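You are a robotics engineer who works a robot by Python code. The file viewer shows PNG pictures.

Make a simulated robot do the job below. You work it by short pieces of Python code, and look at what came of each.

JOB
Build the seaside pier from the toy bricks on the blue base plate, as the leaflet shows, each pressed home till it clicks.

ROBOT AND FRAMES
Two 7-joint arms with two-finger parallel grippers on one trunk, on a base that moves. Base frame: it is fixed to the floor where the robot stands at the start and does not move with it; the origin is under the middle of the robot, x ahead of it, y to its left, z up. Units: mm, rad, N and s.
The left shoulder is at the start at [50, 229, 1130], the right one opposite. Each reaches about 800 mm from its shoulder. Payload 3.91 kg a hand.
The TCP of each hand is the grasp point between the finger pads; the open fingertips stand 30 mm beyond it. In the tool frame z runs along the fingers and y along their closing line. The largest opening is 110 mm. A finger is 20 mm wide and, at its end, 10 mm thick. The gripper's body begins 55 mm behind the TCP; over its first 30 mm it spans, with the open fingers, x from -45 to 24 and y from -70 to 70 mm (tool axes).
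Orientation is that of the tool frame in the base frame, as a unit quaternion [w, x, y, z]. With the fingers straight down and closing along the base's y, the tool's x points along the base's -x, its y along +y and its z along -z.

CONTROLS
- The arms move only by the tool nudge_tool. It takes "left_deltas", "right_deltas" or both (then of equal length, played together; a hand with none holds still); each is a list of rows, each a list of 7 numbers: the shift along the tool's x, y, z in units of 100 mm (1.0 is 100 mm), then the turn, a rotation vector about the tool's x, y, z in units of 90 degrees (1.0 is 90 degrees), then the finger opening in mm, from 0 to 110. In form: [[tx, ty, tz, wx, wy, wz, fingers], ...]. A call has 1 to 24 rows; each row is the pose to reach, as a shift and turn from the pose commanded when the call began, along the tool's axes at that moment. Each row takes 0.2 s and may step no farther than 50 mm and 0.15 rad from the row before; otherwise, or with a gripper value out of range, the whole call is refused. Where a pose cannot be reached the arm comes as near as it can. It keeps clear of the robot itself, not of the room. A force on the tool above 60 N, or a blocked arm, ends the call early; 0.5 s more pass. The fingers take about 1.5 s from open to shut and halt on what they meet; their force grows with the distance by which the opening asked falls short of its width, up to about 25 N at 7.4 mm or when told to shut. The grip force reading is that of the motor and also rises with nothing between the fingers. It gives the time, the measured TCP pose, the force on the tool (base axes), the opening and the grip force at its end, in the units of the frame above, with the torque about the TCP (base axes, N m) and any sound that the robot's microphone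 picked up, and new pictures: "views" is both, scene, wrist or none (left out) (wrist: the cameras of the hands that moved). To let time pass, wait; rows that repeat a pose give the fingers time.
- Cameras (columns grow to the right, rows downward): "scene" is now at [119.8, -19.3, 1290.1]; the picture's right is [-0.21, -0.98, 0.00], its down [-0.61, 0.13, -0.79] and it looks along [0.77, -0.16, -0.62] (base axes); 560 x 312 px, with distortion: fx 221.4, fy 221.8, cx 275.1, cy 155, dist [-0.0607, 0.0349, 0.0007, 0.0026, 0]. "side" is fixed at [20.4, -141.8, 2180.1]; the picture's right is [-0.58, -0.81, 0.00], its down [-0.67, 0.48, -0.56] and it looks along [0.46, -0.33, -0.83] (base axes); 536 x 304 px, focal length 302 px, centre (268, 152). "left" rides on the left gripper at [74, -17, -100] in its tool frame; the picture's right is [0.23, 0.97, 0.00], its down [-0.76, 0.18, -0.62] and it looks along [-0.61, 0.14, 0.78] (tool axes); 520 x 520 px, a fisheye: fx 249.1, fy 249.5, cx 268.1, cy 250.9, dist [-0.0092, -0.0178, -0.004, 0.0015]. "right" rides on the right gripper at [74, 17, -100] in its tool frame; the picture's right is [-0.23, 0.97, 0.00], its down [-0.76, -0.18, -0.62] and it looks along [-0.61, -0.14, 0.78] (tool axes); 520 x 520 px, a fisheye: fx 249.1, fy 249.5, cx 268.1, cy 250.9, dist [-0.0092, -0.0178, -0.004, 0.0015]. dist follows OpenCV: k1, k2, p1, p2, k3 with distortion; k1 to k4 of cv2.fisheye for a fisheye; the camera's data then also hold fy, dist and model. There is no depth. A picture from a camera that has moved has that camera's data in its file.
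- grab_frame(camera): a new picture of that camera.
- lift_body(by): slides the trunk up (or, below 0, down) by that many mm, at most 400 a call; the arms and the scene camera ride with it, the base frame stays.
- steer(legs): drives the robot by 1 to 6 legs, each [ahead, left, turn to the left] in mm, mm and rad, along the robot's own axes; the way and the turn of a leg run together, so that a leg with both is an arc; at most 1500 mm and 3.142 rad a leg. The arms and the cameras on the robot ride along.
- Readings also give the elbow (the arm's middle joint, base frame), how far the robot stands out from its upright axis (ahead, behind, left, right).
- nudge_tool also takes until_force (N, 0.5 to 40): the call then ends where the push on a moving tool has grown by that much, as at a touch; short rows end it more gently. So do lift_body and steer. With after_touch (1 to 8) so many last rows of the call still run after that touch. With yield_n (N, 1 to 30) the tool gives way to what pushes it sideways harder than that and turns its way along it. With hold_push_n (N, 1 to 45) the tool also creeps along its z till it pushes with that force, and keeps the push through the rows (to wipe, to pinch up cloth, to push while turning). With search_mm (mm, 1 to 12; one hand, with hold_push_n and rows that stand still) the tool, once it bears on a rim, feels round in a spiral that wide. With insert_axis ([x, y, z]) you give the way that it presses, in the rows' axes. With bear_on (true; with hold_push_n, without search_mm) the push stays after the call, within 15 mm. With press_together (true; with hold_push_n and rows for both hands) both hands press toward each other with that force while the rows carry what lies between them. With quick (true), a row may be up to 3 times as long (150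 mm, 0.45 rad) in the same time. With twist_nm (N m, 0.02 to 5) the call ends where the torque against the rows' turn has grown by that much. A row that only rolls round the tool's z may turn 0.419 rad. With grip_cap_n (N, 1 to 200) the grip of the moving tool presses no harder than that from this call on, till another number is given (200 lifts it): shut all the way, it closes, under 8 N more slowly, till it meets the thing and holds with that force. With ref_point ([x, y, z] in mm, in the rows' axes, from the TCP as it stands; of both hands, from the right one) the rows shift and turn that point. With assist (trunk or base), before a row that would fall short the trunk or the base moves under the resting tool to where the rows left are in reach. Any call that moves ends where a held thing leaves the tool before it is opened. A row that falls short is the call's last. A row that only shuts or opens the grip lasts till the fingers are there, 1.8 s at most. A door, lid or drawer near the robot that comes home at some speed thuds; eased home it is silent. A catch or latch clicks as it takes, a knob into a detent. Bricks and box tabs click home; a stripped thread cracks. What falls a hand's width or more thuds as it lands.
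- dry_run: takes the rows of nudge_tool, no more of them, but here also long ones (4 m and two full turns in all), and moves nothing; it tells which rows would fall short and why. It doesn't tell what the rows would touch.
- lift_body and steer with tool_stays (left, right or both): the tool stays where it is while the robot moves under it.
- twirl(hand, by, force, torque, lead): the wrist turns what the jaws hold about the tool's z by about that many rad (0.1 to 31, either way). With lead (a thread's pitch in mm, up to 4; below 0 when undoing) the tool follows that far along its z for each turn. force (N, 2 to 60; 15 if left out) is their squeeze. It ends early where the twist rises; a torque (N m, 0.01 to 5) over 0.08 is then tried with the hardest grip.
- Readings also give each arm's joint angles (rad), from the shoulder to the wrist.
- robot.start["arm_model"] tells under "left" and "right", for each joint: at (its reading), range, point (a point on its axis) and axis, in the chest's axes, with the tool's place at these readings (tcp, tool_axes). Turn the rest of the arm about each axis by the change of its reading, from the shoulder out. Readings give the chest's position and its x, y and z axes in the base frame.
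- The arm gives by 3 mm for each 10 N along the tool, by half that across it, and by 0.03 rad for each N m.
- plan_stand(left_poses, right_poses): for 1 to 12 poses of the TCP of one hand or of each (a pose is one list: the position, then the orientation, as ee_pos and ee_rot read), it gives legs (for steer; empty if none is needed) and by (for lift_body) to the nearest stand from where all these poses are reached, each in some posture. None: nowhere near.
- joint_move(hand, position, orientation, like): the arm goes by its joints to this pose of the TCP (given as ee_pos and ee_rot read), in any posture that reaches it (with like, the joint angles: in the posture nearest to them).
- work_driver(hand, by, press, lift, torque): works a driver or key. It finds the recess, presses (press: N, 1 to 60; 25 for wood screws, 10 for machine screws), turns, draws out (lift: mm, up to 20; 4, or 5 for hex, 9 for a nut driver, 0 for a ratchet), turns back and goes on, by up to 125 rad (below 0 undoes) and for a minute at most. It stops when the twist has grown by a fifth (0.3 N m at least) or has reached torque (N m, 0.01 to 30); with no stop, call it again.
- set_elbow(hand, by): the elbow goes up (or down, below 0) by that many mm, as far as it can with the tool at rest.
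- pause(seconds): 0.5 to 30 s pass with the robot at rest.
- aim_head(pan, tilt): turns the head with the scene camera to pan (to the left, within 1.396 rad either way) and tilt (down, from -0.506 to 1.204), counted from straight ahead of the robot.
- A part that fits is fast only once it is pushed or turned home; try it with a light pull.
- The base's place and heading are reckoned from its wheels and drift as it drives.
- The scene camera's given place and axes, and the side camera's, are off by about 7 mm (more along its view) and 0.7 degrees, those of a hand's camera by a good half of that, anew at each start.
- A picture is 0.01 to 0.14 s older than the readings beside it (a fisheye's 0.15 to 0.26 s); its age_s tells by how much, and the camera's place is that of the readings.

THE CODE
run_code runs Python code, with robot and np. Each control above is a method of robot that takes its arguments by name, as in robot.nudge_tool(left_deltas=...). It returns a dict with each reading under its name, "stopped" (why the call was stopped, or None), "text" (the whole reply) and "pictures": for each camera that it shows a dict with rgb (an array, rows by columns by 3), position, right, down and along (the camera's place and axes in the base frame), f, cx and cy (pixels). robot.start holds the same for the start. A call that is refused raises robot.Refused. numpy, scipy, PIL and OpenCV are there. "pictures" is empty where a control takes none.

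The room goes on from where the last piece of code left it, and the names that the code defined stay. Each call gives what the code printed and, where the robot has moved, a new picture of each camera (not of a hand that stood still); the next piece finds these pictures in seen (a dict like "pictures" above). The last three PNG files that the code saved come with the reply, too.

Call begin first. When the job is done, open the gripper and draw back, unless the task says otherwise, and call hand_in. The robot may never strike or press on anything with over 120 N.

Request:
begin()

```text
The code runs in /workdir/runs/start0.
time_s: 0.0
left_ee_pos: [345.9, 61.5, 1116.5]
left_ee_rot: [0.0, 0.0, 1.0, 0.0]
left_contact_force: [0.3, 0.6, -0.5]
left_torque: [0.01, 0.02, 0.0]
left_grip_width: 109.9
left_grasp_force: 0.2
left_joint angles: [1.693, 0.394, -1.105, 1.916, -1.267, 2.005, -1.527]
left_elbow: [339.1, 332.1, 1175.9]
right_ee_pos: [285.2, -304.4, 1091.2]
right_ee_rot: [-0.001, 0.001, 1.0, 0.001]
right_contact_force: [-0.7, 0.9, -0.7]
right_torque: [0.0, 0.0, 0.02]
right_grip_width: 109.9
right_grasp_force: 0.0
right_joint angles: [-0.082, 1.92, 0.541, 2.288, -1.012, 1.658, -2.286]
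right_elbow: [75.6, -516.2, 1244.2]
trunk travel left (down, up): [-350.0, 153.0]
robot x, y, heading: [-3.2, -1.6, 0.0]
stands out: [406.0, 295.0, 397.0, 588.0]
chest position: [0.5, -0.7, 1130.3]
chest axes: [[1.0, 0.0, 0.0], [0.0, 1.0, 0.0], [0.0, 0.0, 1.0]]
head pan, tilt: [-0.209, 0.668]
at 0 s; pictures: scene, right, left, side
```

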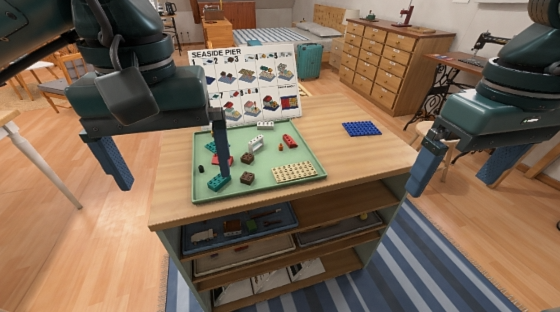

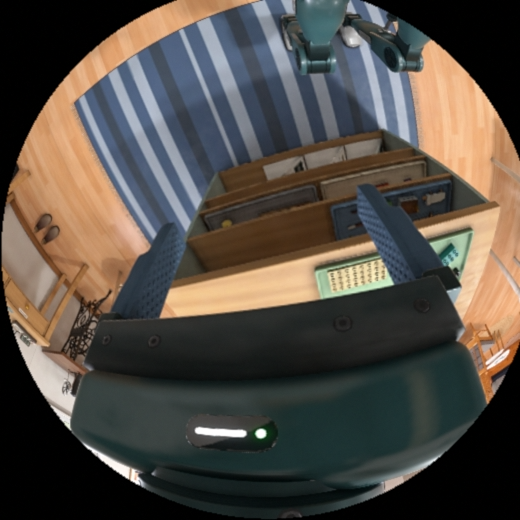

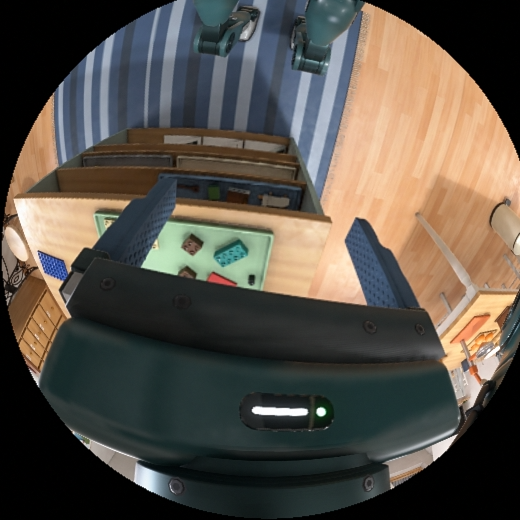

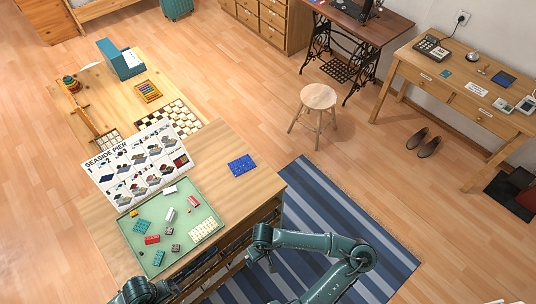

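```python
import numpy as np, cv2, time
from PIL import Image
s=robot.start
print(s.keys())
for k,v in s['pictures'].items():
    print(k,{a:(b if a!='rgb' else b.shape) for a,b in v.items()})
print(s['arm_model'])
def save(img,name,scale=1,box=None):
    if box: img=img[box[1]:box[3],box[0]:box[2]]
    if scale!=1: img=cv2.resize(img,None,fx=scale,fy=scale,interpolation=cv2.INTER_CUBIC)
    Image.fromarray(img).save(name)
save(s['pictures']['scene']['rgb'],'a.png',5,(150,30,420,230))
save(s['pictures']['side']['rgb'],'b.png',5,(60,100,300,304))
```

```text
dict_keys(['stopped', 'text', 'time_s', 'left_ee_pos', 'left_ee_rot', 'left_contact_force', 'left_torque', 'left_grip_width', 'left_grasp_force', 'left_joint angles', 'left_elbow', 'right_ee_pos', 'right_ee_rot', 'right_contact_force', 'right_torque', 'right_grip_width', 'right_grasp_force', 'right_joint angles', 'right_elbow', 'trunk travel left (down, up)', 'robot x, y, heading', 'stands out', 'chest position', 'chest axes', 'head pan, tilt', 'pictures', 'arm_model'])
scene {'position': array([ 119.8,  -19.3, 1290.1]), 'right': array([-0.2085, -0.978 ,  0.    ]), 'down': array([-0.6058,  0.1291, -0.785 ]), 'along': array([ 0.7678, -0.1636, -0.6195]), 'f': 221.4, 'cx': 275.1, 'cy': 155.0, 'fy': 221.8, 'dist': array([-0.0607,  0.0349,  0.0007,  0.0026,  0.    ]), 'model': 'radial', 'age_s': 0.046, 'rgb': (312, 560, 3)}
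right {'position': array([ 210.7, -287. , 1191.4]), 'right': array([ 2.286e-01,  9.735e-01, -2.000e-04]), 'down': array([ 0.761 , -0.1786,  0.6237]), 'along': array([ 0.6071, -0.1426, -0.7817]), 'f': 249.1, 'cx': 268.1, 'cy': 250.9, 'fy': 249.5, 'dist': array([-0.0092, -0.0178, -0.004 ,  0.0015]), 'model': 'fisheye', 'age_s': 0.229, 'rgb': (520, 520, 3)}
left {'position': array([ 272.8,   43.7, 1217.7]), 'right': array([-2.270e-01,  9.739e-01,  6.000e-04]), 'down': array([0.7613, 0.1771, 0.6237]), 'along': array([ 0.6074,  0.142 , -0.7816]), 'f': 249.1, 'cx': 268.1, 'cy': 250.9, 'fy': 249.5, 'dist': array([-0.0092, -0.0178, -0.004 ,  0.0015]), 'model': 'fisheye', 'age_s': 0.242, 'rgb': (520, 520, 3)}
side {'position': array([  20.4, -141.8, 2180.1]), 'right': array([-0.5796, -0.8149,  0.    ]), 'down': array([-0.6747,  0.4799, -0.5608]), 'along': array([ 0.457 , -0.3251, -0.8279]), 'f': 302.4, 'cx': 268.0, 'cy': 152.0, 'age_s': 0.06, 'rgb': (304, 536, 3)}
{'left': {'at': [1.69262, 0.39514, -1.10479, 1.91567, -1.26798, 2.00556, -1.52646], 'range': [[-1.15192, 2.96706], [-0.40143, 2.56563], [-2.56563, 2.56563], [0.03491, 2.51327], [-2.86234, 2.86234], [-2.00713, 2.00713], [-3.00197, 3.00197]], 'point': [[50.0, 164.6, 0.0], [50.0, 229.0, 0.0], [135.2, 264.8, 10.4], [339.7, 331.9, 44.5], [355.1, 246.5, 90.4], [346.9, 61.7, 176.3], [346.9, 61.7, 121.3]], 'axis': [[0.0, -1.0, 0.0], [-0.1215, 0.0, 0.9926], [-0.9161, -0.385, -0.1121], [0.2803, -0.4147, -0.8657], [0.0399, 0.9061, -0.4212], [0.999, -0.044, 0.0], [0.0, -0.0001, 1.0]], 'slides': [False, False, False, False, False, False, False], 'tcp': [346.9, 61.7, -13.7], 'tool_axes': [[-1.0, -0.0004, 0.0], [-0.0004, 1.0, 0.0001], [0.0, 0.0001, -1.0]]}, 'right': {'at': [-0.08133, 1.91986, 0.54105, 2.2883, -1.01229, 1.65754, -2.2869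], 'range': [[-1.15192, 2.96706], [-0.40143, 2.56563], [-2.56563, 2.56563], [0.03491, 2.51327], [-2.86234, 2.86234], [-2.00713, 2.00713], [-3.00197, 3.00197]], 'point': [[50.0, -164.6, 0.0], [50.0, -229.0, 0.0], [52.6, -316.4, 31.7], [76.5, -516.8, 113.9], [151.6, -456.6, 132.8], [285.2, -303.5, 150.5], [285.2, -303.5, 95.5]], 'axis': [[0.0, -1.0, 0.0], [-0.9967, 0.0, 0.0813], [0.0278, -0.9397, 0.3409], [-0.4478, 0.2932, 0.8447], [0.6551, 0.7506, 0.0868], [-0.7534, 0.6576, -0.0002], [0.0003, 0.0, -1.0]], 'slides': [False, False, False, False, False, False, False], 'tcp': [285.2, -303.5, -39.5], 'tool_axes': [[-1.0, 0.0015, -0.0003], [0.0015, 1.0, 0.0], [0.0003, 0.0, -1.0]]}}
at 0 s; pictures: a.png, b.png
```

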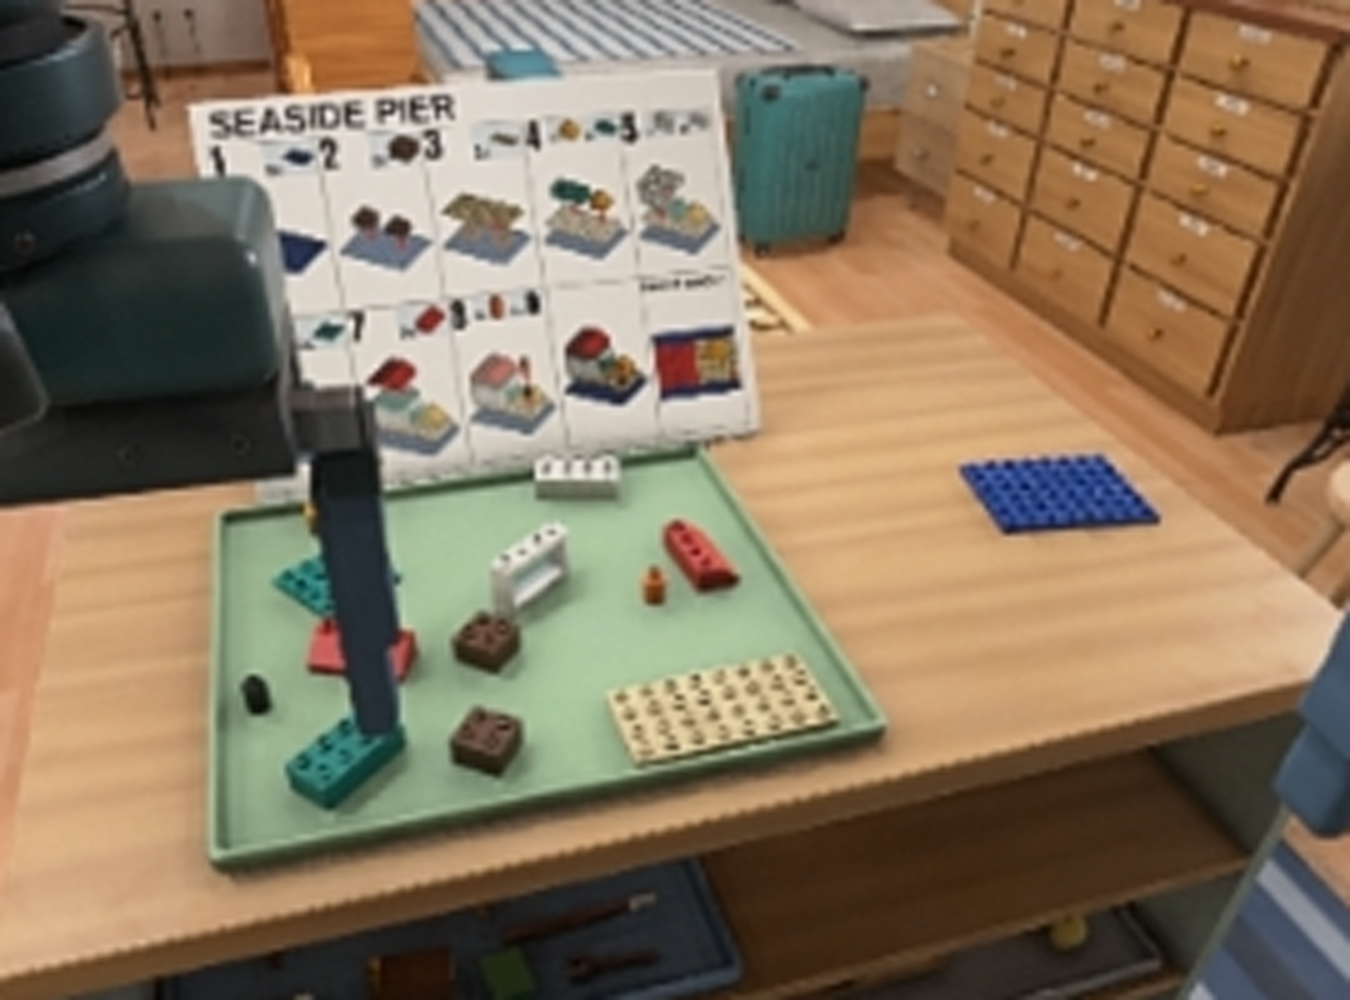

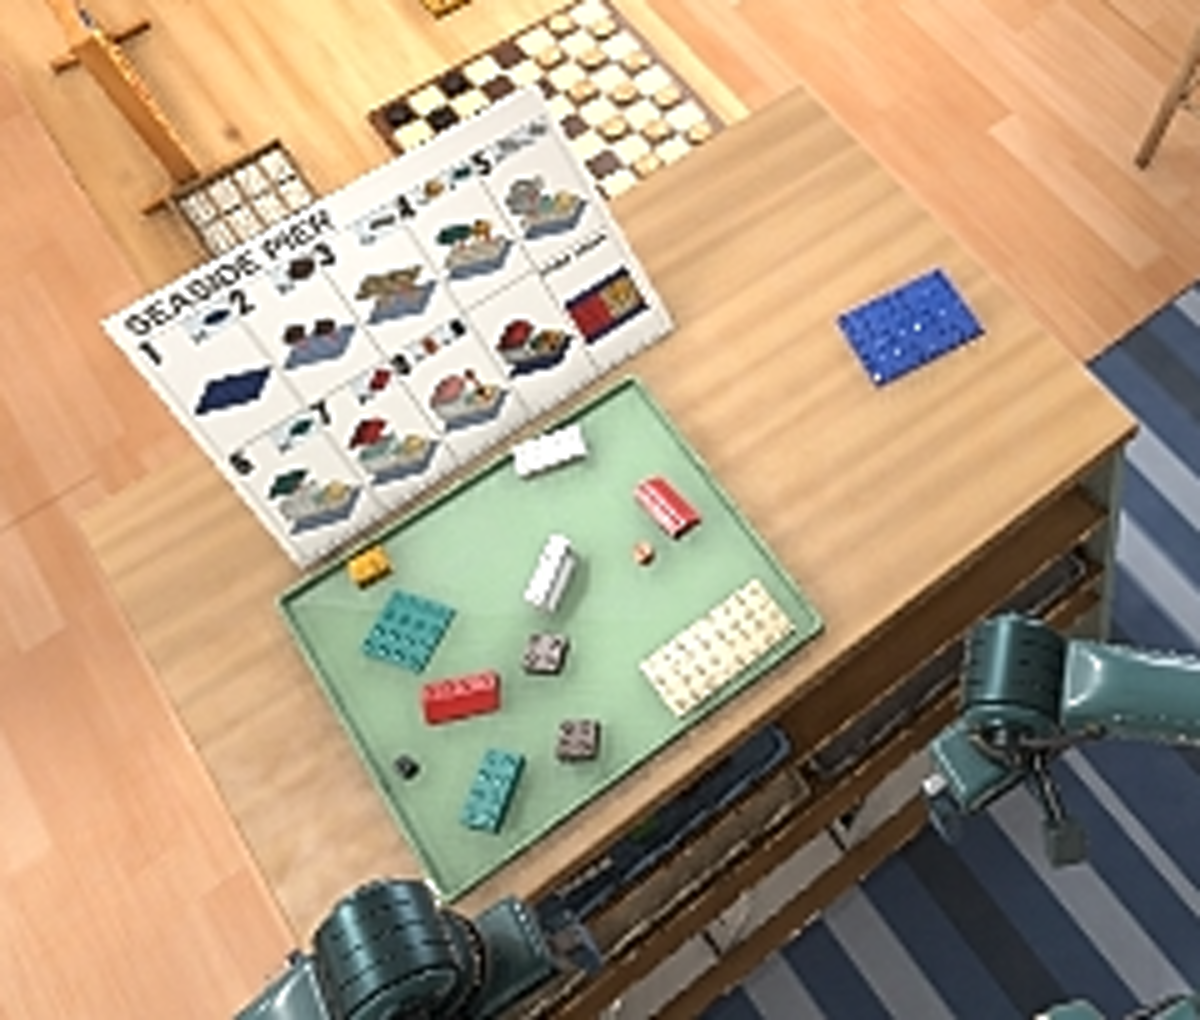

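```python
from scipy.spatial.transform import Rotation as Rot
from scipy.optimize import least_squares
def camR(p): return np.array([p['right'],p['down'],p['along']],float)
def proj(p,X):
    X=np.atleast_2d(np.array(X,float)); c=(X-p['position'])@camR(p).T
    fx=p['f']; fy=p.get('fy',fx); m=p.get('model')
    if m=='fisheye':
        r=np.hypot(c[:,0],c[:,1]); th=np.arctan2(r,c[:,2]); k=p['dist']
        td=th*(1+k[0]*th**2+k[1]*th**4+k[2]*th**6+k[3]*th**8)
        sc=td/np.maximum(r,1e-9); x=c[:,0]*sc; y=c[:,1]*sc
    else:
        x=c[:,0]/c[:,2]; y=c[:,1]/c[:,2]
        if m=='radial':
            k1,k2,p1,p2,k3=p['dist']; r2=x*x+y*y; d=1+k1*r2+k2*r2**2+k3*r2**3
            x,y=x*d+2*p1*x*y+p2*(r2+2*x*x), y*d+p1*(r2+2*y*y)+2*p2*x*y
    return np.c_[fx*x+p['cx'],fy*y+p['cy']]
def ray(p,uv):
    uv=np.atleast_2d(np.array(uv,float)); fx=p['f']; fy=p.get('fy',fx); m=p.get('model')
    x=(uv[:,0]-p['cx'])/fx; y=(uv[:,1]-p['cy'])/fy
    if m=='fisheye':
        td=np.hypot(x,y); th=td.copy(); k=p['dist']
        for _ in range(20):
            th=td/(1+k[0]*th**2+k[1]*th**4+k[2]*th**6+k[3]*th**8)
        sc=np.sin(th)/np.maximum(td,1e-9); c=np.c_[x*sc,y*sc,np.cos(th)]
    else:
        if m=='radial':
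            k1,k2,p1,p2,k3=p['dist']; x0,y0=x.copy(),y.copy()
            for _ in range(30):
                r2=x*x+y*y; d=1+k1*r2+k2*r2**2+k3*r2**3
                x,y=(x0-(2*p1*x*y+p2*(r2+2*x*x)))/d,(y0-(p1*(r2+2*y*y)+2*p2*x*y))/d
        c=np.c_[x,y,np.ones_like(x)]; c/=np.linalg.norm(c,axis=1)[:,None]
    return c@camR(p)
def onz(p,uv,z):
    d=ray(p,uv); t=(z-p['position'][2])/d[:,2]; return p['position']+d*t[:,None]
def tri(obs):
    A=np.zeros((3,3)); b=np.zeros(3)
    for p,uv in obs:
        d=ray(p,uv)[0]; M=np.eye(3)-np.outer(d,d); A+=M; b+=M@p['position']
    X=np.linalg.solve(A,b)
    return X,[np.round(proj(p,X)[0]-np.array(uv),1) for p,uv in obs]
np.set_printoptions(precision=2,suppress=True,linewidth=170)
sc=s['pictures']['scene']; sd=s['pictures']['side']
A=lambda x,y:(150+(x+.5)/5-.5,30+(y+.5)/5-.5); B=lambda x,y:(60+(x+.5)/5-.5,100+(y+.5)/5-.5)
for n,a,b in [('tray FL',(212,860),(445,900)),('tray FR',(885,725),(822,628)),('tray BR',(700,447),(635,377)),('tray BL',(217,512),(278,600)),
 ('plate FL',(1003,530),(877,385)),('plate FR',(1160,518),(985,332)),('plate BR',(1103,455),(940,270)),('plate BL',(960,465),(838,320)),
 ('leaf TL',(190,103),(102,318)),('leaf TR',(717,70),(533,85)),('leaf BR',(760,432),(677,325)),('leaf BL',(260,497),(300,567)),('table BR',(950,315),(803,88))]:
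    print(n,tri([(sc,A(*a)),(sd,B(*b))]))
```

```text
tray FL (array([519.98, 109.21, 852.7 ]), [array([ 1.1, -0.3]), array([-0.5,  0.5])])
tray FR (array([ 544.17, -264.55,  848.98]), [array([0.8, 0.3]), array([-0.6, -0. ])])
tray BR (array([ 879.47, -244.38,  850.84]), [array([0.8, 0.2]), array([-0.7,  0.1])])
tray BL (array([850.49, 130.07, 858.67]), [array([ 0.8, -0.1]), array([-0.6,  0.4])])
plate FL (array([ 740.11, -443.36,  833.15]), [array([0.8, 0.3]), array([-0.6, -0.1])])
plate FR (array([ 727.86, -568.34,  835.17]), [array([0.8, 0.3]), array([-0.6, -0.1])])
plate BR (array([ 816.59, -570.98,  840.64]), [array([0.7, 0.3]), array([-0.6, -0.1])])
plate BL (array([ 827.04, -449.28,  839.05]), [array([0.9, 0.3]), array([-0.8, -0.1])])
leaf TL (array([1029.44,  113.9 , 1099.18]), [array([0.5, 0. ]), array([-0.4,  0.2])])
leaf TR (array([1060.69, -293.79, 1095.34]), [array([ 0., -0.]), array([-0.,  0.])])
leaf BR (array([ 920.89, -309.59,  835.14]), [array([0.9, 0.2]), array([-0.7,  0.1])])
leaf BL (array([873.45, 102.15, 853.76]), [array([ 0.6, -0.1]), array([-0.4,  0.3])])
table BR (array([1127.29, -582.23,  833.75]), [array([0.7, 0.2]), array([-0.7, -0. ])])
at 0 s; pictures: none, as the robot has not moved
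```

```python
r=robot.aim_head(pan=0,tilt=1.2)
save(r['pictures']['scene']['rgb'],'a.png',2)
print(r['text'])
save(s['pictures']['left']['rgb'],'b.png',3,(60,0,440,260))
save(s['pictures']['right']['rgb'],'c.png',3,(140,0,520,300))
```

```text
time_s: 1.4
left_ee_pos: [345.9, 61.5, 1116.5]
left_ee_rot: [0.0, 0.0, 1.0, 0.0]
left_contact_force: [0.3, -0.2, 0.9]
left_torque: [0.01, 0.0, 0.01]
left_grip_width: 109.9
left_grasp_force: 0.0
left_joint angles: [1.693, 0.394, -1.105, 1.916, -1.267, 2.005, -1.527]
left_elbow: [339.1, 332.1, 1175.9]
right_ee_pos: [285.3, -304.4, 1091.2]
right_ee_rot: [-0.001, 0.001, 1.0, 0.001]
right_contact_force: [-0.4, -0.1, 0.7]
right_torque: [0.04, 0.0, 0.0]
right_grip_width: 109.9
right_grasp_force: 0.1
right_joint angles: [-0.082, 1.92, 0.541, 2.288, -1.012, 1.658, -2.286]
right_elbow: [75.6, -516.2, 1244.2]
trunk travel left (down, up): [-350.0, 153.0]
robot x, y, heading: [-3.2, -1.6, 0.0]
stands out: [406.0, 295.0, 397.0, 588.0]
chest position: [0.5, -0.7, 1130.3]
chest axes: [[1.0, 0.0, 0.0], [0.0, 1.0, 0.0], [0.0, 0.0, 1.0]]
head pan, tilt: [0.0, 1.201]
at 1 s; pictures: scene, side, a.png, b.png, c.png
```

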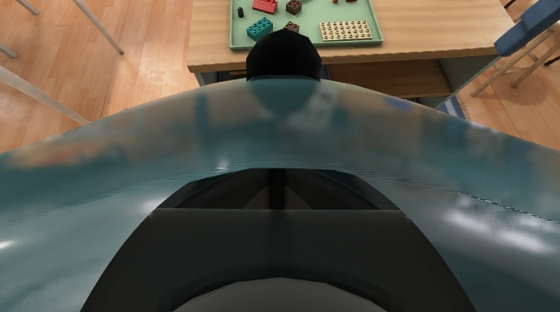

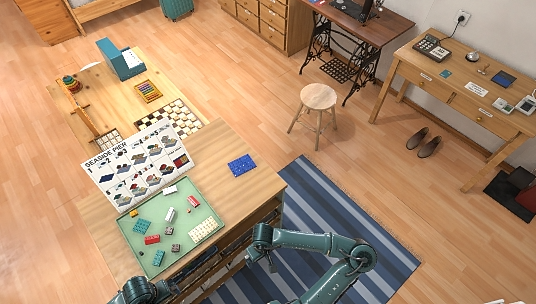

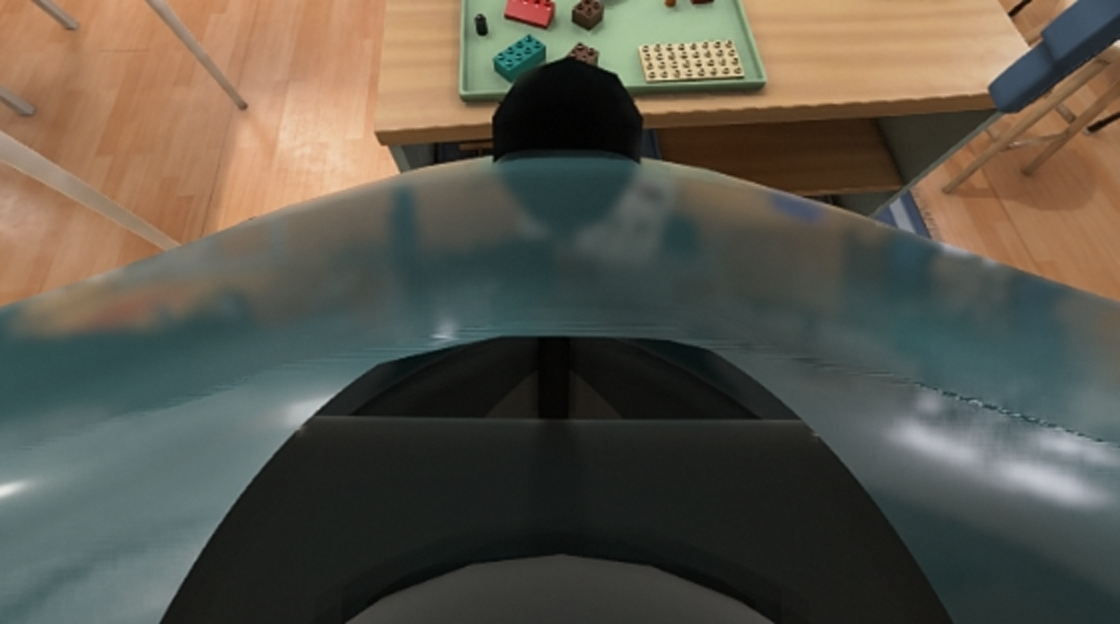

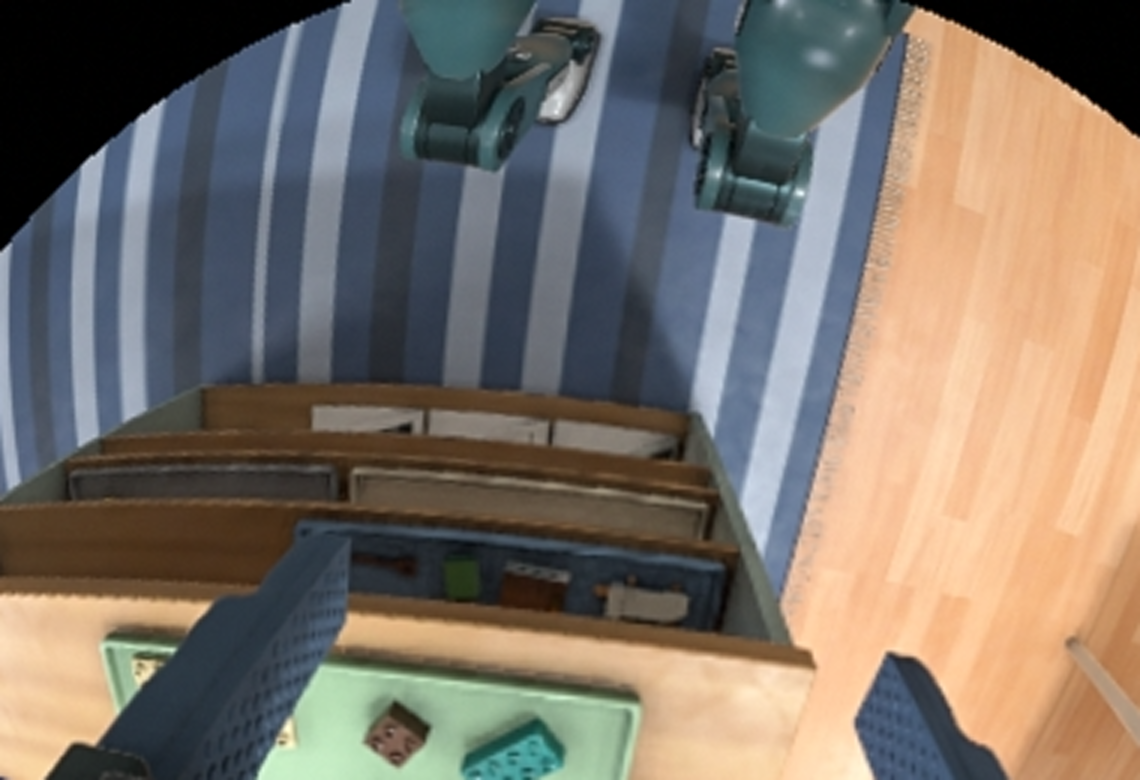

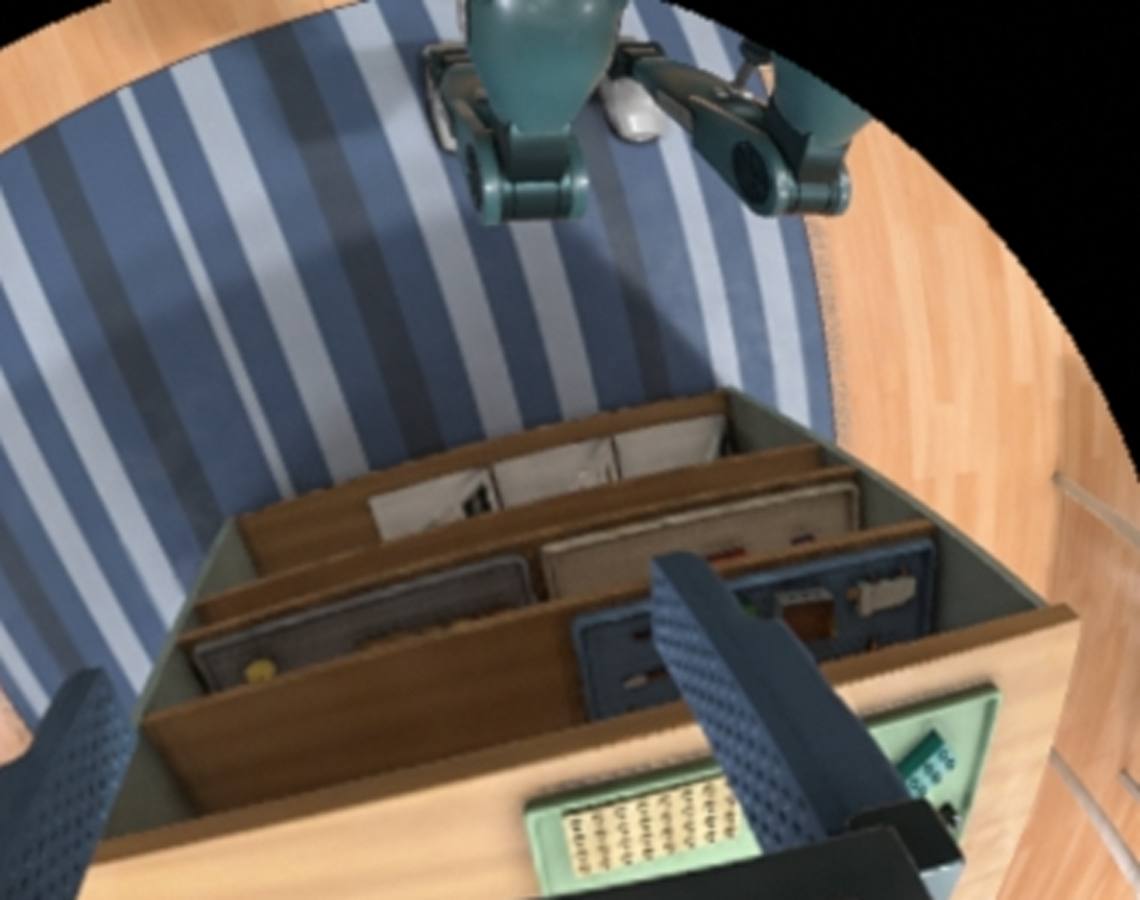

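```python
pl=s['pictures']['left']; pr=s['pictures']['right']
L=lambda x,y:(60+(x+.5)/3-.5,(y+.5)/3-.5); Rr=lambda x,y:(140+(x+.5)/3-.5,(y+.5)/3-.5)
print('R knee',tri([(pl,L(452,166)),(pr,Rr(533,222))]))
print('L knee',tri([(pl,L(750,220)),(pr,Rr(810,213))]))
print('table FL top',tri([(pl,L(815,668)),(pr,Rr(1080,622))]))
print('tray FL',tri([(pl,L(640,700)),(pr,Rr(998,692))]))
print('tray FR',tri([(pl,L(103,642)),(pr,Rr(528,806))]))
print('cab floor L',tri([(pl,L(695,412)),(pr,Rr(728,390))]))
print('cab floor R',tri([(pl,L(203,387)),(pr,Rr(235,516))]))
print(onz(sd,[B(1137,425),B(803,88),B(78,515)],836))
r=robot.aim_head(pan=-0.2,tilt=0.67)
```

```text
R knee (array([ 204.74, -143.14,  442.51]), [array([ 0.2, -0.4]), array([0. , 0.5])])
L knee (array([203.63, 149.63, 465.95]), [array([ 0.5, -0.9]), array([-0. ,  0.9])])
table FL top (array([487.65, 216.29, 824.31]), [array([-0.8,  1.6]), array([ 0.1, -1.4])])
tray FL (array([532.05, 112.39, 833.32]), [array([-0.7,  1.8]), array([ 0.1, -1.6])])
tray FR (array([ 558.16, -270.88,  829.73]), [array([ 0.2, -0.5]), array([0. , 0.6])])
cab floor L (array([498.69, 207.44,  47.88]), [array([-0.2,  0.5]), array([ 0. , -0.5])])
cab floor R (array([ 570.32, -624.91,   36.63]), [array([ 0.2, -0.8]), array([0.1, 0.8])])
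[[ 546.7  -632.87  836.  ]
 [1123.09 -584.66  836.  ]
 [1061.04  258.85  836.  ]]
at 3 s; pictures: scene, side
```

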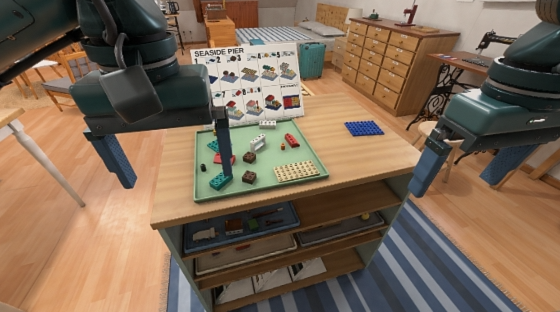

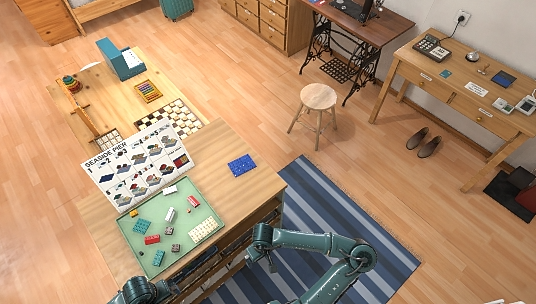

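```python
ST=dict(r)
def upd(r):
    global ST
    for k,v in r.items():
        if k!='pictures': ST[k]=v
    return r
def q2R(q): return Rot.from_quat([q[1],q[2],q[3],q[0]]).as_matrix()
def R2q(R):
    q=Rot.from_matrix(R).as_quat(); return [float(q[3]),float(q[0]),float(q[1]),float(q[2])]
def pose(h,r=None):
    r=r or ST
    return np.array(r[h+'_ee_pos'],float),q2R(r[h+'_ee_rot'])
def Rz(a): return Rot.from_rotvec([0,0,a]).as_matrix()
def Ry(a): return Rot.from_rotvec([0,a,0]).as_matrix()
def Rx(a): return Rot.from_rotvec([a,0,0]).as_matrix()
RD=np.diag([-1.,1,-1])
def Rdown(yaw): return Rz(yaw)@RD
GR={'left':110,'right':110}
def mkrows(h,P,R,g=None,step=45,astep=0.14,hold=0):
    p0,R0=pose(h)
    if P is None: P=p0
    if R is None: R=R0
    d=R0.T@(np.array(P,float)-p0); w=Rot.from_matrix(R0.T@R).as_rotvec()
    n=int(max(1,np.ceil(np.linalg.norm(d)/step),np.ceil(np.linalg.norm(w)/astep)))
    g=GR[h] if g is None else g
    rows=[[float(x) for x in list(d*i/n/100)+list(w*i/n/(np.pi/2))+[g]] for i in range(1,n+1)]
    return rows+[rows[-1]]*hold
def brief(h,r=None):
    r=r or ST
    p,R=pose(h,r)
    return f"{h} t={r['time_s']} p={p} z={R[:,2].round(3)} yaw={np.arctan2(-R[1,0],-R[0,0]):.3f} F={np.array(r[h+'_contact_force'])} w={r[h+'_grip_width']} gf={r[h+'_grasp_force']} stop={r.get('stopped')}"
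def extra(r):
    keys=('time_s','left_','right_','trunk travel','robot x','stands out','chest ','head pan')
    return [l for l in r['text'].split('\n') if l.strip() and not l.startswith(keys)]
def go(h,P=None,R=None,g=None,step=45,astep=0.14,hold=0,views='none',quiet=False,**kw):
    if g is not None: GR[h]=g
    p0,R0=pose(h)
    if P is None: P=p0
    if R is None: R=R0
    while True:
        rows=mkrows(h,P,R,g,step,astep,hold)
        last=len(rows)<=24
        r=upd(robot.nudge_tool(**{h+'_deltas':rows[:24]},views=views if last else 'none',**kw))
        if last or r['stopped']: break
    if not quiet or r['stopped'] or extra(r): print(brief(h),extra(r))
    return r
def dry(h,P,R):
    p0,R0=pose(h); d=R0.T@(np.array(P,float)-p0); w=Rot.from_matrix(R0.T@R).as_rotvec()
    r=robot.dry_run(**{h+'_deltas':[[float(x) for x in list(d/100)+list(w/(np.pi/2))+[GR[h]]]]})
    return r['text']
def grab(c):
    r=robot.grab_frame(camera=c); return r['pictures'][c]
r=upd(robot.lift_body(by=80)); print(r['text'])
r=robot.grab_frame(camera='left'); print(r.keys(), r['text'])
pl=grab('left'); pr=grab('right')
save(pl['rgb'],'b.png',3,(60,0,440,260))
save(pr['rgb'],'c.png',3,(140,0,520,300))
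```

```text
time_s: 4.3
left_ee_pos: [346.7, 61.1, 1195.6]
left_ee_rot: [0.0, 0.0, 1.0, 0.0]
left_contact_force: [-0.3, -0.7, -1.0]
left_torque: [0.01, 0.01, -0.01]
left_grip_width: 109.9
left_grasp_force: 0.0
left_joint angles: [1.696, 0.394, -1.103, 1.911, -1.265, 2.009, -1.529]
left_elbow: [340.1, 332.0, 1252.0]
right_ee_pos: [285.2, -302.7, 1169.8]
right_ee_rot: [-0.001, 0.001, 1.0, 0.001]
right_contact_force: [0.5, -0.4, 0.1]
right_torque: [0.0, -0.03, 0.0]
right_grip_width: 109.9
right_grasp_force: 0.1
right_joint angles: [-0.082, 1.922, 0.55, 2.283, -1.005, 1.663, -2.288]
right_elbow: [78.0, -515.2, 1324.4]
trunk travel left (down, up): [-430.0, 73.0]
robot x, y, heading: [-3.2, -1.6, 0.0]
stands out: [406.0, 295.0, 397.0, 588.0]
chest position: [1.0, -0.0, 1206.4]
chest axes: [[1.0, 0.0, -0.0002], [0.0, 1.0, 0.0], [0.0002, 0.0, 1.0]]
head pan, tilt: [-0.201, 0.67]
dict_keys(['stopped', 'text', 'taken', 'pictures']) taken
at 4 s; pictures: scene, right, left, side, b.png, c.png
```

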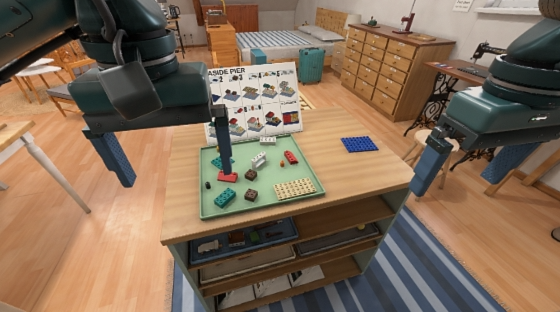

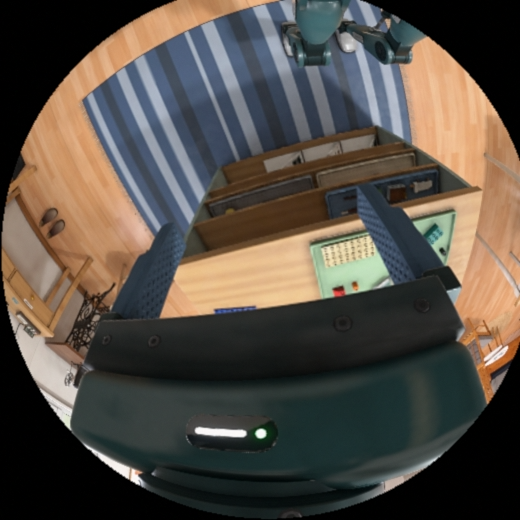

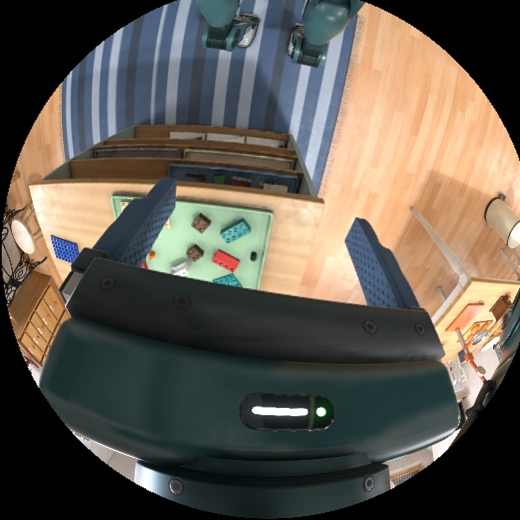

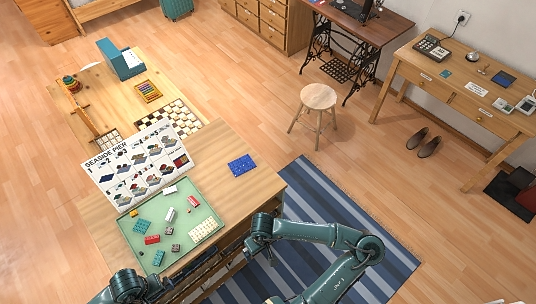

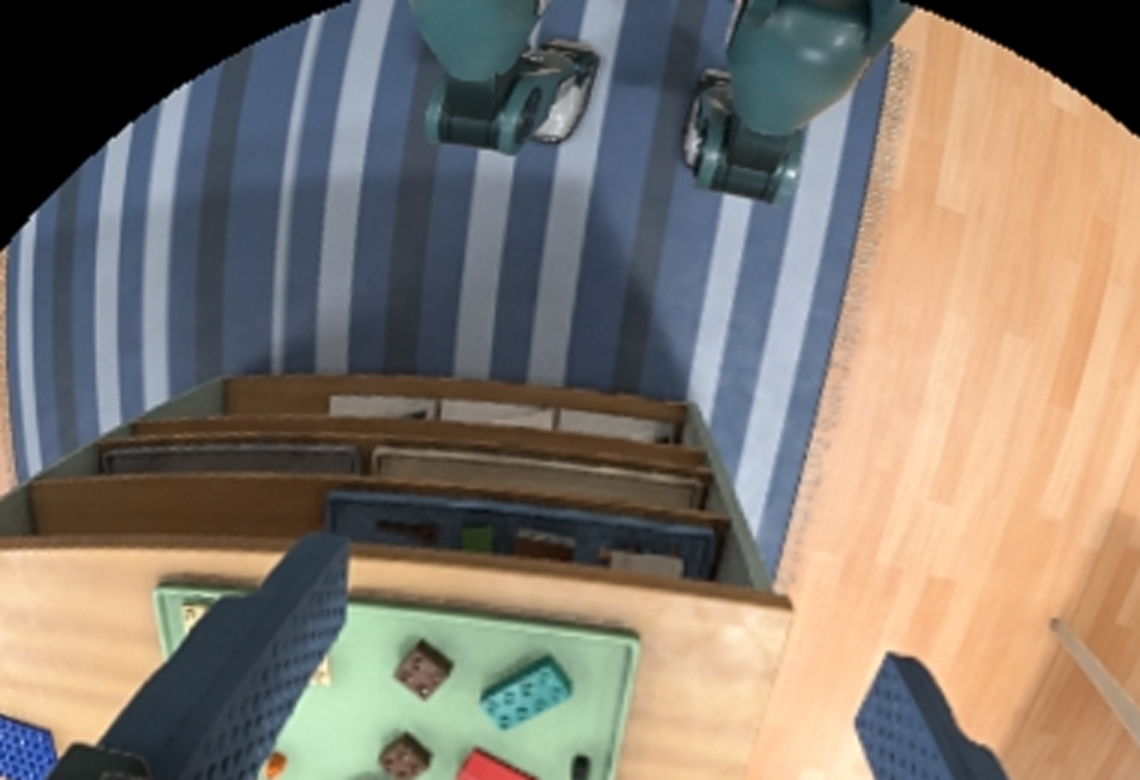

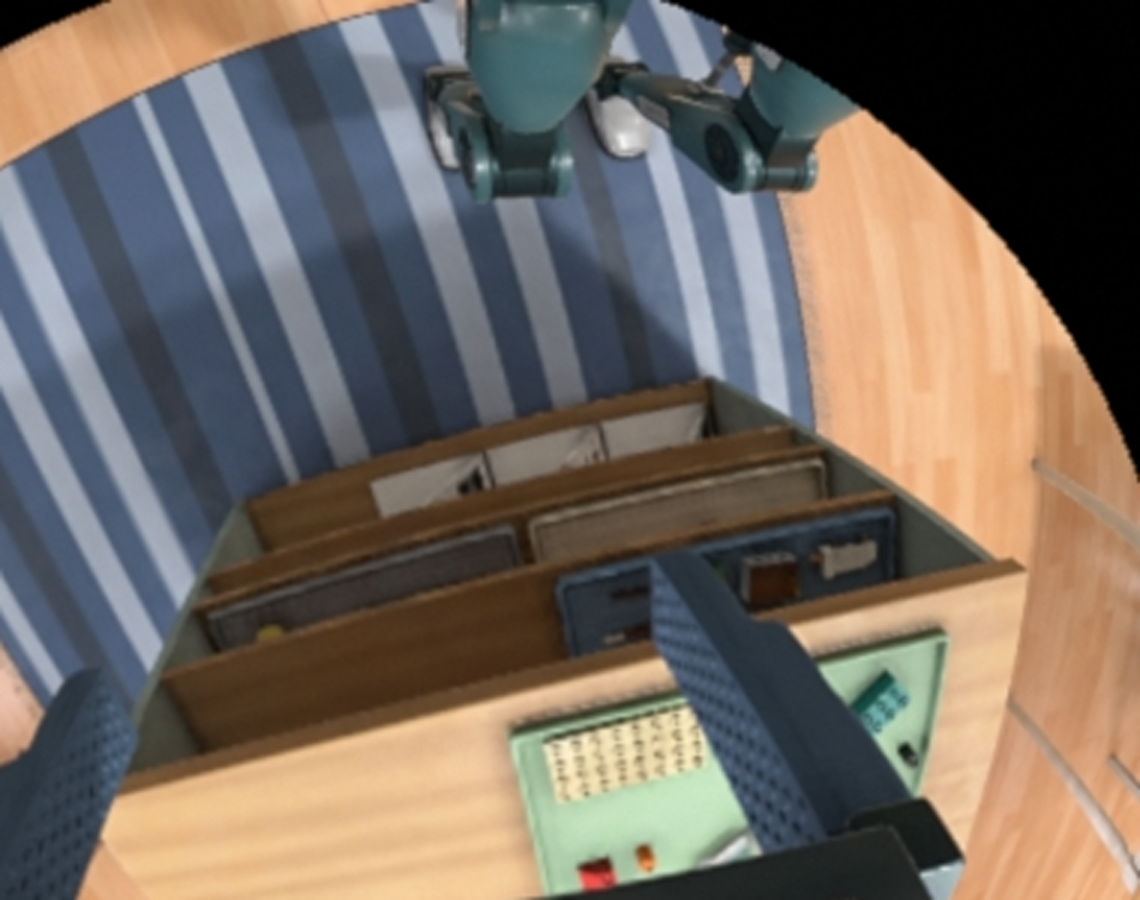

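```python
print('R knee',tri([(pl,L(474,152)),(pr,Rr(522,198))]))
print('L knee',tri([(pl,L(745,198)),(pr,Rr(778,191))]))
print('R thigh',tri([(pl,L(472,80)),(pr,Rr(525,132))]))
def PS(P,R): return [float(x) for x in P]+R2q(R)
for pts in [[(778,-508,875)],[(778,-508,875),(830,50,870)],[(778,-508,875),(830,50,870),(575,95,870)]]:
    for yaw in (0,1.57,3.14,-1.57):
        try:
            r=robot.plan_stand(right_poses=[PS(p,Rdown(yaw)) for p in pts]); print(pts,yaw,r['text'])
        except Exception as e: print(e)
```

```text
R knee (array([ 177.04, -136.78,  459.49]), [array([ 0.6, -1.1]), array([-0. ,  1.3])])
L knee (array([176.42, 146.89, 488.1 ]), [array([ 0.4, -0.6]), array([-0.1,  0.7])])
R thigh (array([ 110.98, -136.52,  556.12]), [array([ 0.2, -0.3]), array([-0. ,  0.4])])
[(778, -508, 875)] 0 legs: [[225.0, -225.0, 0.0], [0.0, 0.0, 0.262]]
by: 0.0
[(778, -508, 875)] 1.57 legs: [[225.0, -225.0, 0.0], [0.0, 0.0, 0.262]]
by: 0.0
[(778, -508, 875)] 3.14 legs: [[225.0, -225.0, 0.0], [0.0, 0.0, 0.262]]
by: 0.0
[(778, -508, 875)] -1.57 legs: [[225.0, -225.0, 0.0], [0.0, 0.0, 0.262]]
by: 0.0
[(778, -508, 875), (830, 50, 870)] 0 legs: [[225.0, -225.0, 0.0], [0.0, 0.0, 1.571]]
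by: 0.0
[(778, -508, 875), (830, 50, 870)] 1.57 legs: [[225.0, -225.0, 0.0], [0.0, 0.0, 1.571]]
by: 0.0
[(778, -508, 875), (830, 50, 870)] 3.14 legs: [[225.0, -225.0, 0.0], [0.0, 0.0, 1.571]]
by: 0.0
[(778, -508, 875), (830, 50, 870)] -1.57 legs: [[225.0, -225.0, 0.0], [0.0, 0.0, 1.571]]
by: 0.0
[(778, -508, 875), (830, 50, 870), (575, 95, 870)] 0 legs: [[225.0, -225.0, 0.0], [0.0, 0.0, 1.571]]
by: 0.0
[(778, -508, 875), (830, 50, 870), (575, 95, 870)] 1.57 legs: [[225.0, -225.0, 0.0], [0.0, 0.0, 1.571]]
by: 0.0
[(778, -508, 875), (830, 50, 870), (575, 95, 870)] 3.14 legs: [[225.0, -225.0, 0.0], [0.0, 0.0, 1.571]]
by: 0.0
[(778, -508, 875), (830, 50, 870), (575, 95, 870)] -1.57 legs: [[225.0, -225.0, 0.0], [0.0, 0.0, 1.571]]
by: 0.0
at 4 s; pictures: scene, side
```

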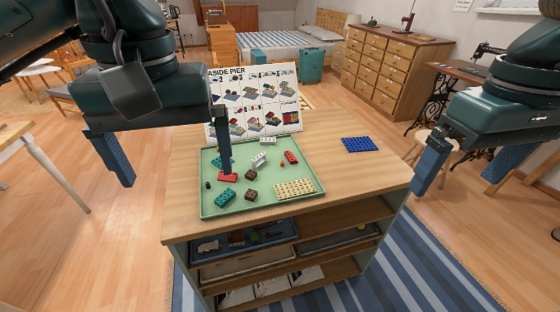

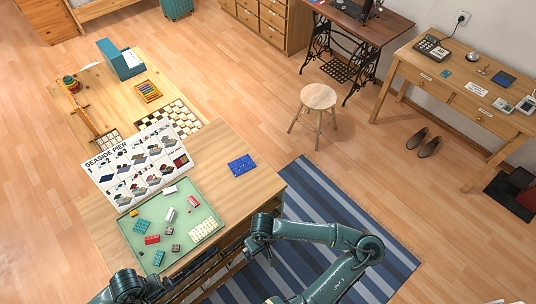

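```python
r=upd(robot.steer(legs=[[150,-110,0],[0,0,0.076]])); print(r['text'])
```

```text
time_s: 6.5
left_ee_pos: [491.6, -23.0, 1195.8]
left_ee_rot: [0.0, -0.039, 0.999, 0.0]
left_contact_force: [0.5, -0.2, 0.7]
left_torque: [0.01, 0.02, -0.03]
left_grip_width: 109.9
left_grasp_force: 0.1
left_joint angles: [1.698, 0.394, -1.101, 1.911, -1.264, 2.009, -1.527]
left_elbow: [464.4, 244.4, 1253.2]
right_ee_pos: [457.4, -392.0, 1170.1]
right_ee_rot: [0.0, -0.038, 0.999, 0.001]
right_contact_force: [-0.4, -0.5, 0.1]
right_torque: [0.02, 0.02, -0.03]
right_grip_width: 109.9
right_grasp_force: 0.1
right_joint angles: [-0.082, 1.923, 0.55, 2.283, -1.005, 1.665, -2.288]
right_elbow: [266.5, -620.3, 1322.0]
trunk travel left (down, up): [-427.0, 76.0]
robot x, y, heading: [150.2, -107.8, 0.074]
stands out: [406.0, 295.0, 397.0, 588.0]
chest position: [151.3, -111.0, 1208.7]
chest axes: [[0.9971, 0.0762, 0.0], [-0.0762, 0.9971, 0.0003], [0.0, -0.0003, 1.0]]
head pan, tilt: [-0.201, 0.67]
at 6 s; pictures: scene, right, left, side
```

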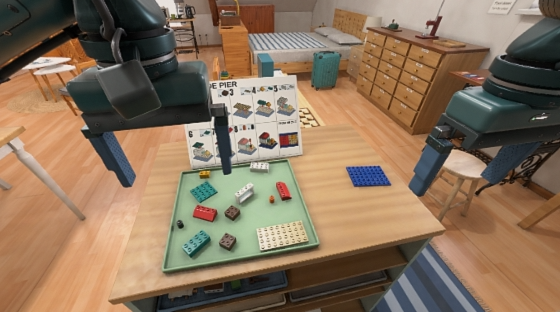

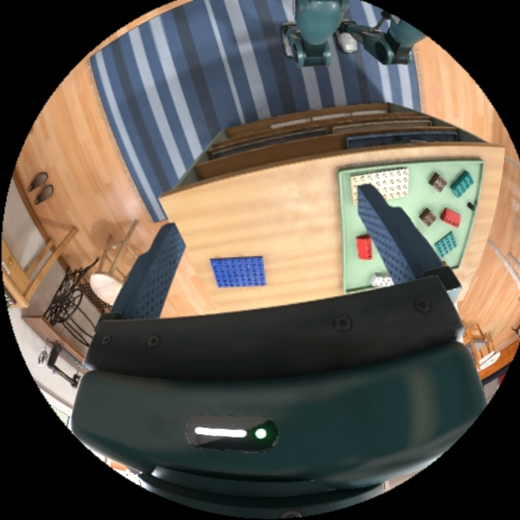

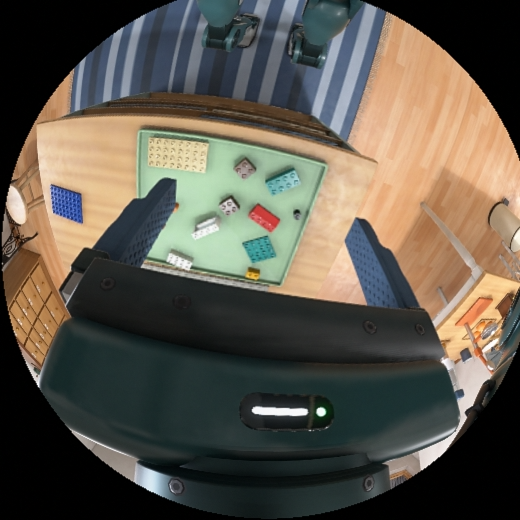

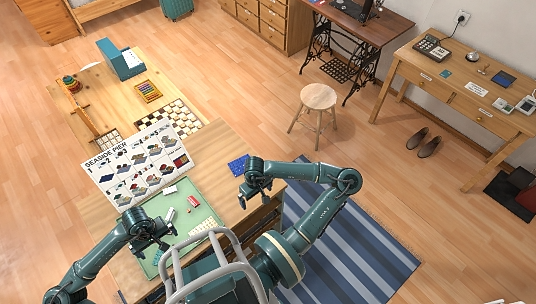

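```python
r=upd(robot.steer(legs=[[130,0,0]])); print(r['text'])
```

```text
time_s: 10.8
left_ee_pos: [567.7, -16.0, 1196.5]
left_ee_rot: [0.0, -0.039, 0.999, 0.0]
left_contact_force: [-0.1, -0.3, 0.2]
left_torque: [-0.05, -0.03, 0.0]
left_grip_width: 109.9
left_grasp_force: 0.0
left_joint angles: [1.698, 0.394, -1.101, 1.909, -1.262, 2.011, -1.527]
left_elbow: [540.2, 254.1, 1253.4]
right_ee_pos: [532.4, -384.8, 1170.2]
right_ee_rot: [0.0, -0.038, 0.999, 0.001]
right_contact_force: [-0.3, 0.2, 1.2]
right_torque: [0.02, 0.01, -0.01]
right_grip_width: 109.9
right_grasp_force: 0.1
right_joint angles: [-0.08, 1.923, 0.55, 2.283, -1.005, 1.665, -2.288]
right_elbow: [341.1, -614.0, 1322.1]
trunk travel left (down, up): [-427.0, 76.0]
robot x, y, heading: [225.2, -103.8, 0.079]
stands out: [406.0, 295.0, 397.0, 588.0]
chest position: [226.9, -103.9, 1207.3]
chest axes: [[0.9971, 0.0766, 0.0], [-0.0766, 0.9971, 0.0], [0.0, 0.0, 1.0]]
head pan, tilt: [-0.201, 0.67]
stops so far: 1
stopped in leg 1: the robot was blocked (the scanner: something stands in the base's way); the commanded pose is now the measured one
at 11 s; pictures: scene, right, left, side
```

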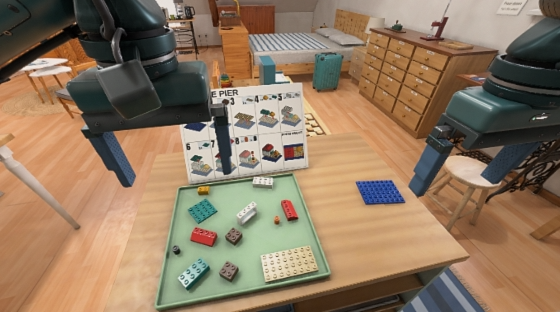

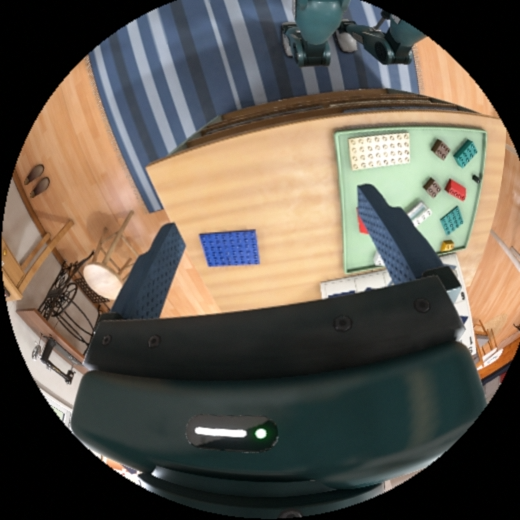

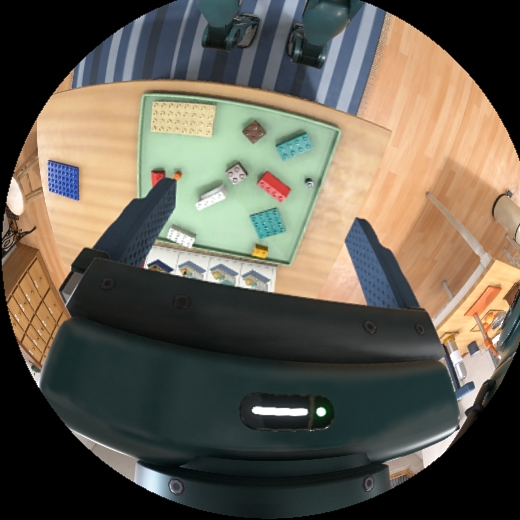

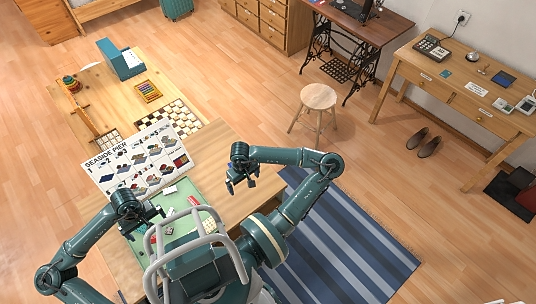

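```python
CAMP={'left':np.array([74,-17,-100.]),'right':np.array([74,17,-100.])}
LO=np.array([876,102,842.]); LU=np.array([0.076,-0.997,0]); LV=np.array([0.535,0.041,0.844]); LN=np.cross(LU,LV); print(LN)
def leafpose(h,u,v,d,a=0.3):
    T=LO+LU*u+LV*v
    z=-LN*np.cos(a)+LV*np.sin(a); x=-LV*np.cos(a)-LN*np.sin(a); y=np.cross(z,x)
    R=np.c_[x,y,z]; R=Rot.from_matrix(R).as_matrix()
    C=T+LN*d
    return C-R@CAMP[h],R
P,R=leafpose('left',120,150,230,0.1); print(P,R); print(dry('left',P,R))
```

```text
[-0.84 -0.06  0.54]
[ 892.78    0.04 1113.14] [[-0.45 -0.08  0.89]
 [-0.03  1.    0.07]
 [-0.89 -0.   -0.45]]
every row is in reach
at 11 s; pictures: scene, side
```

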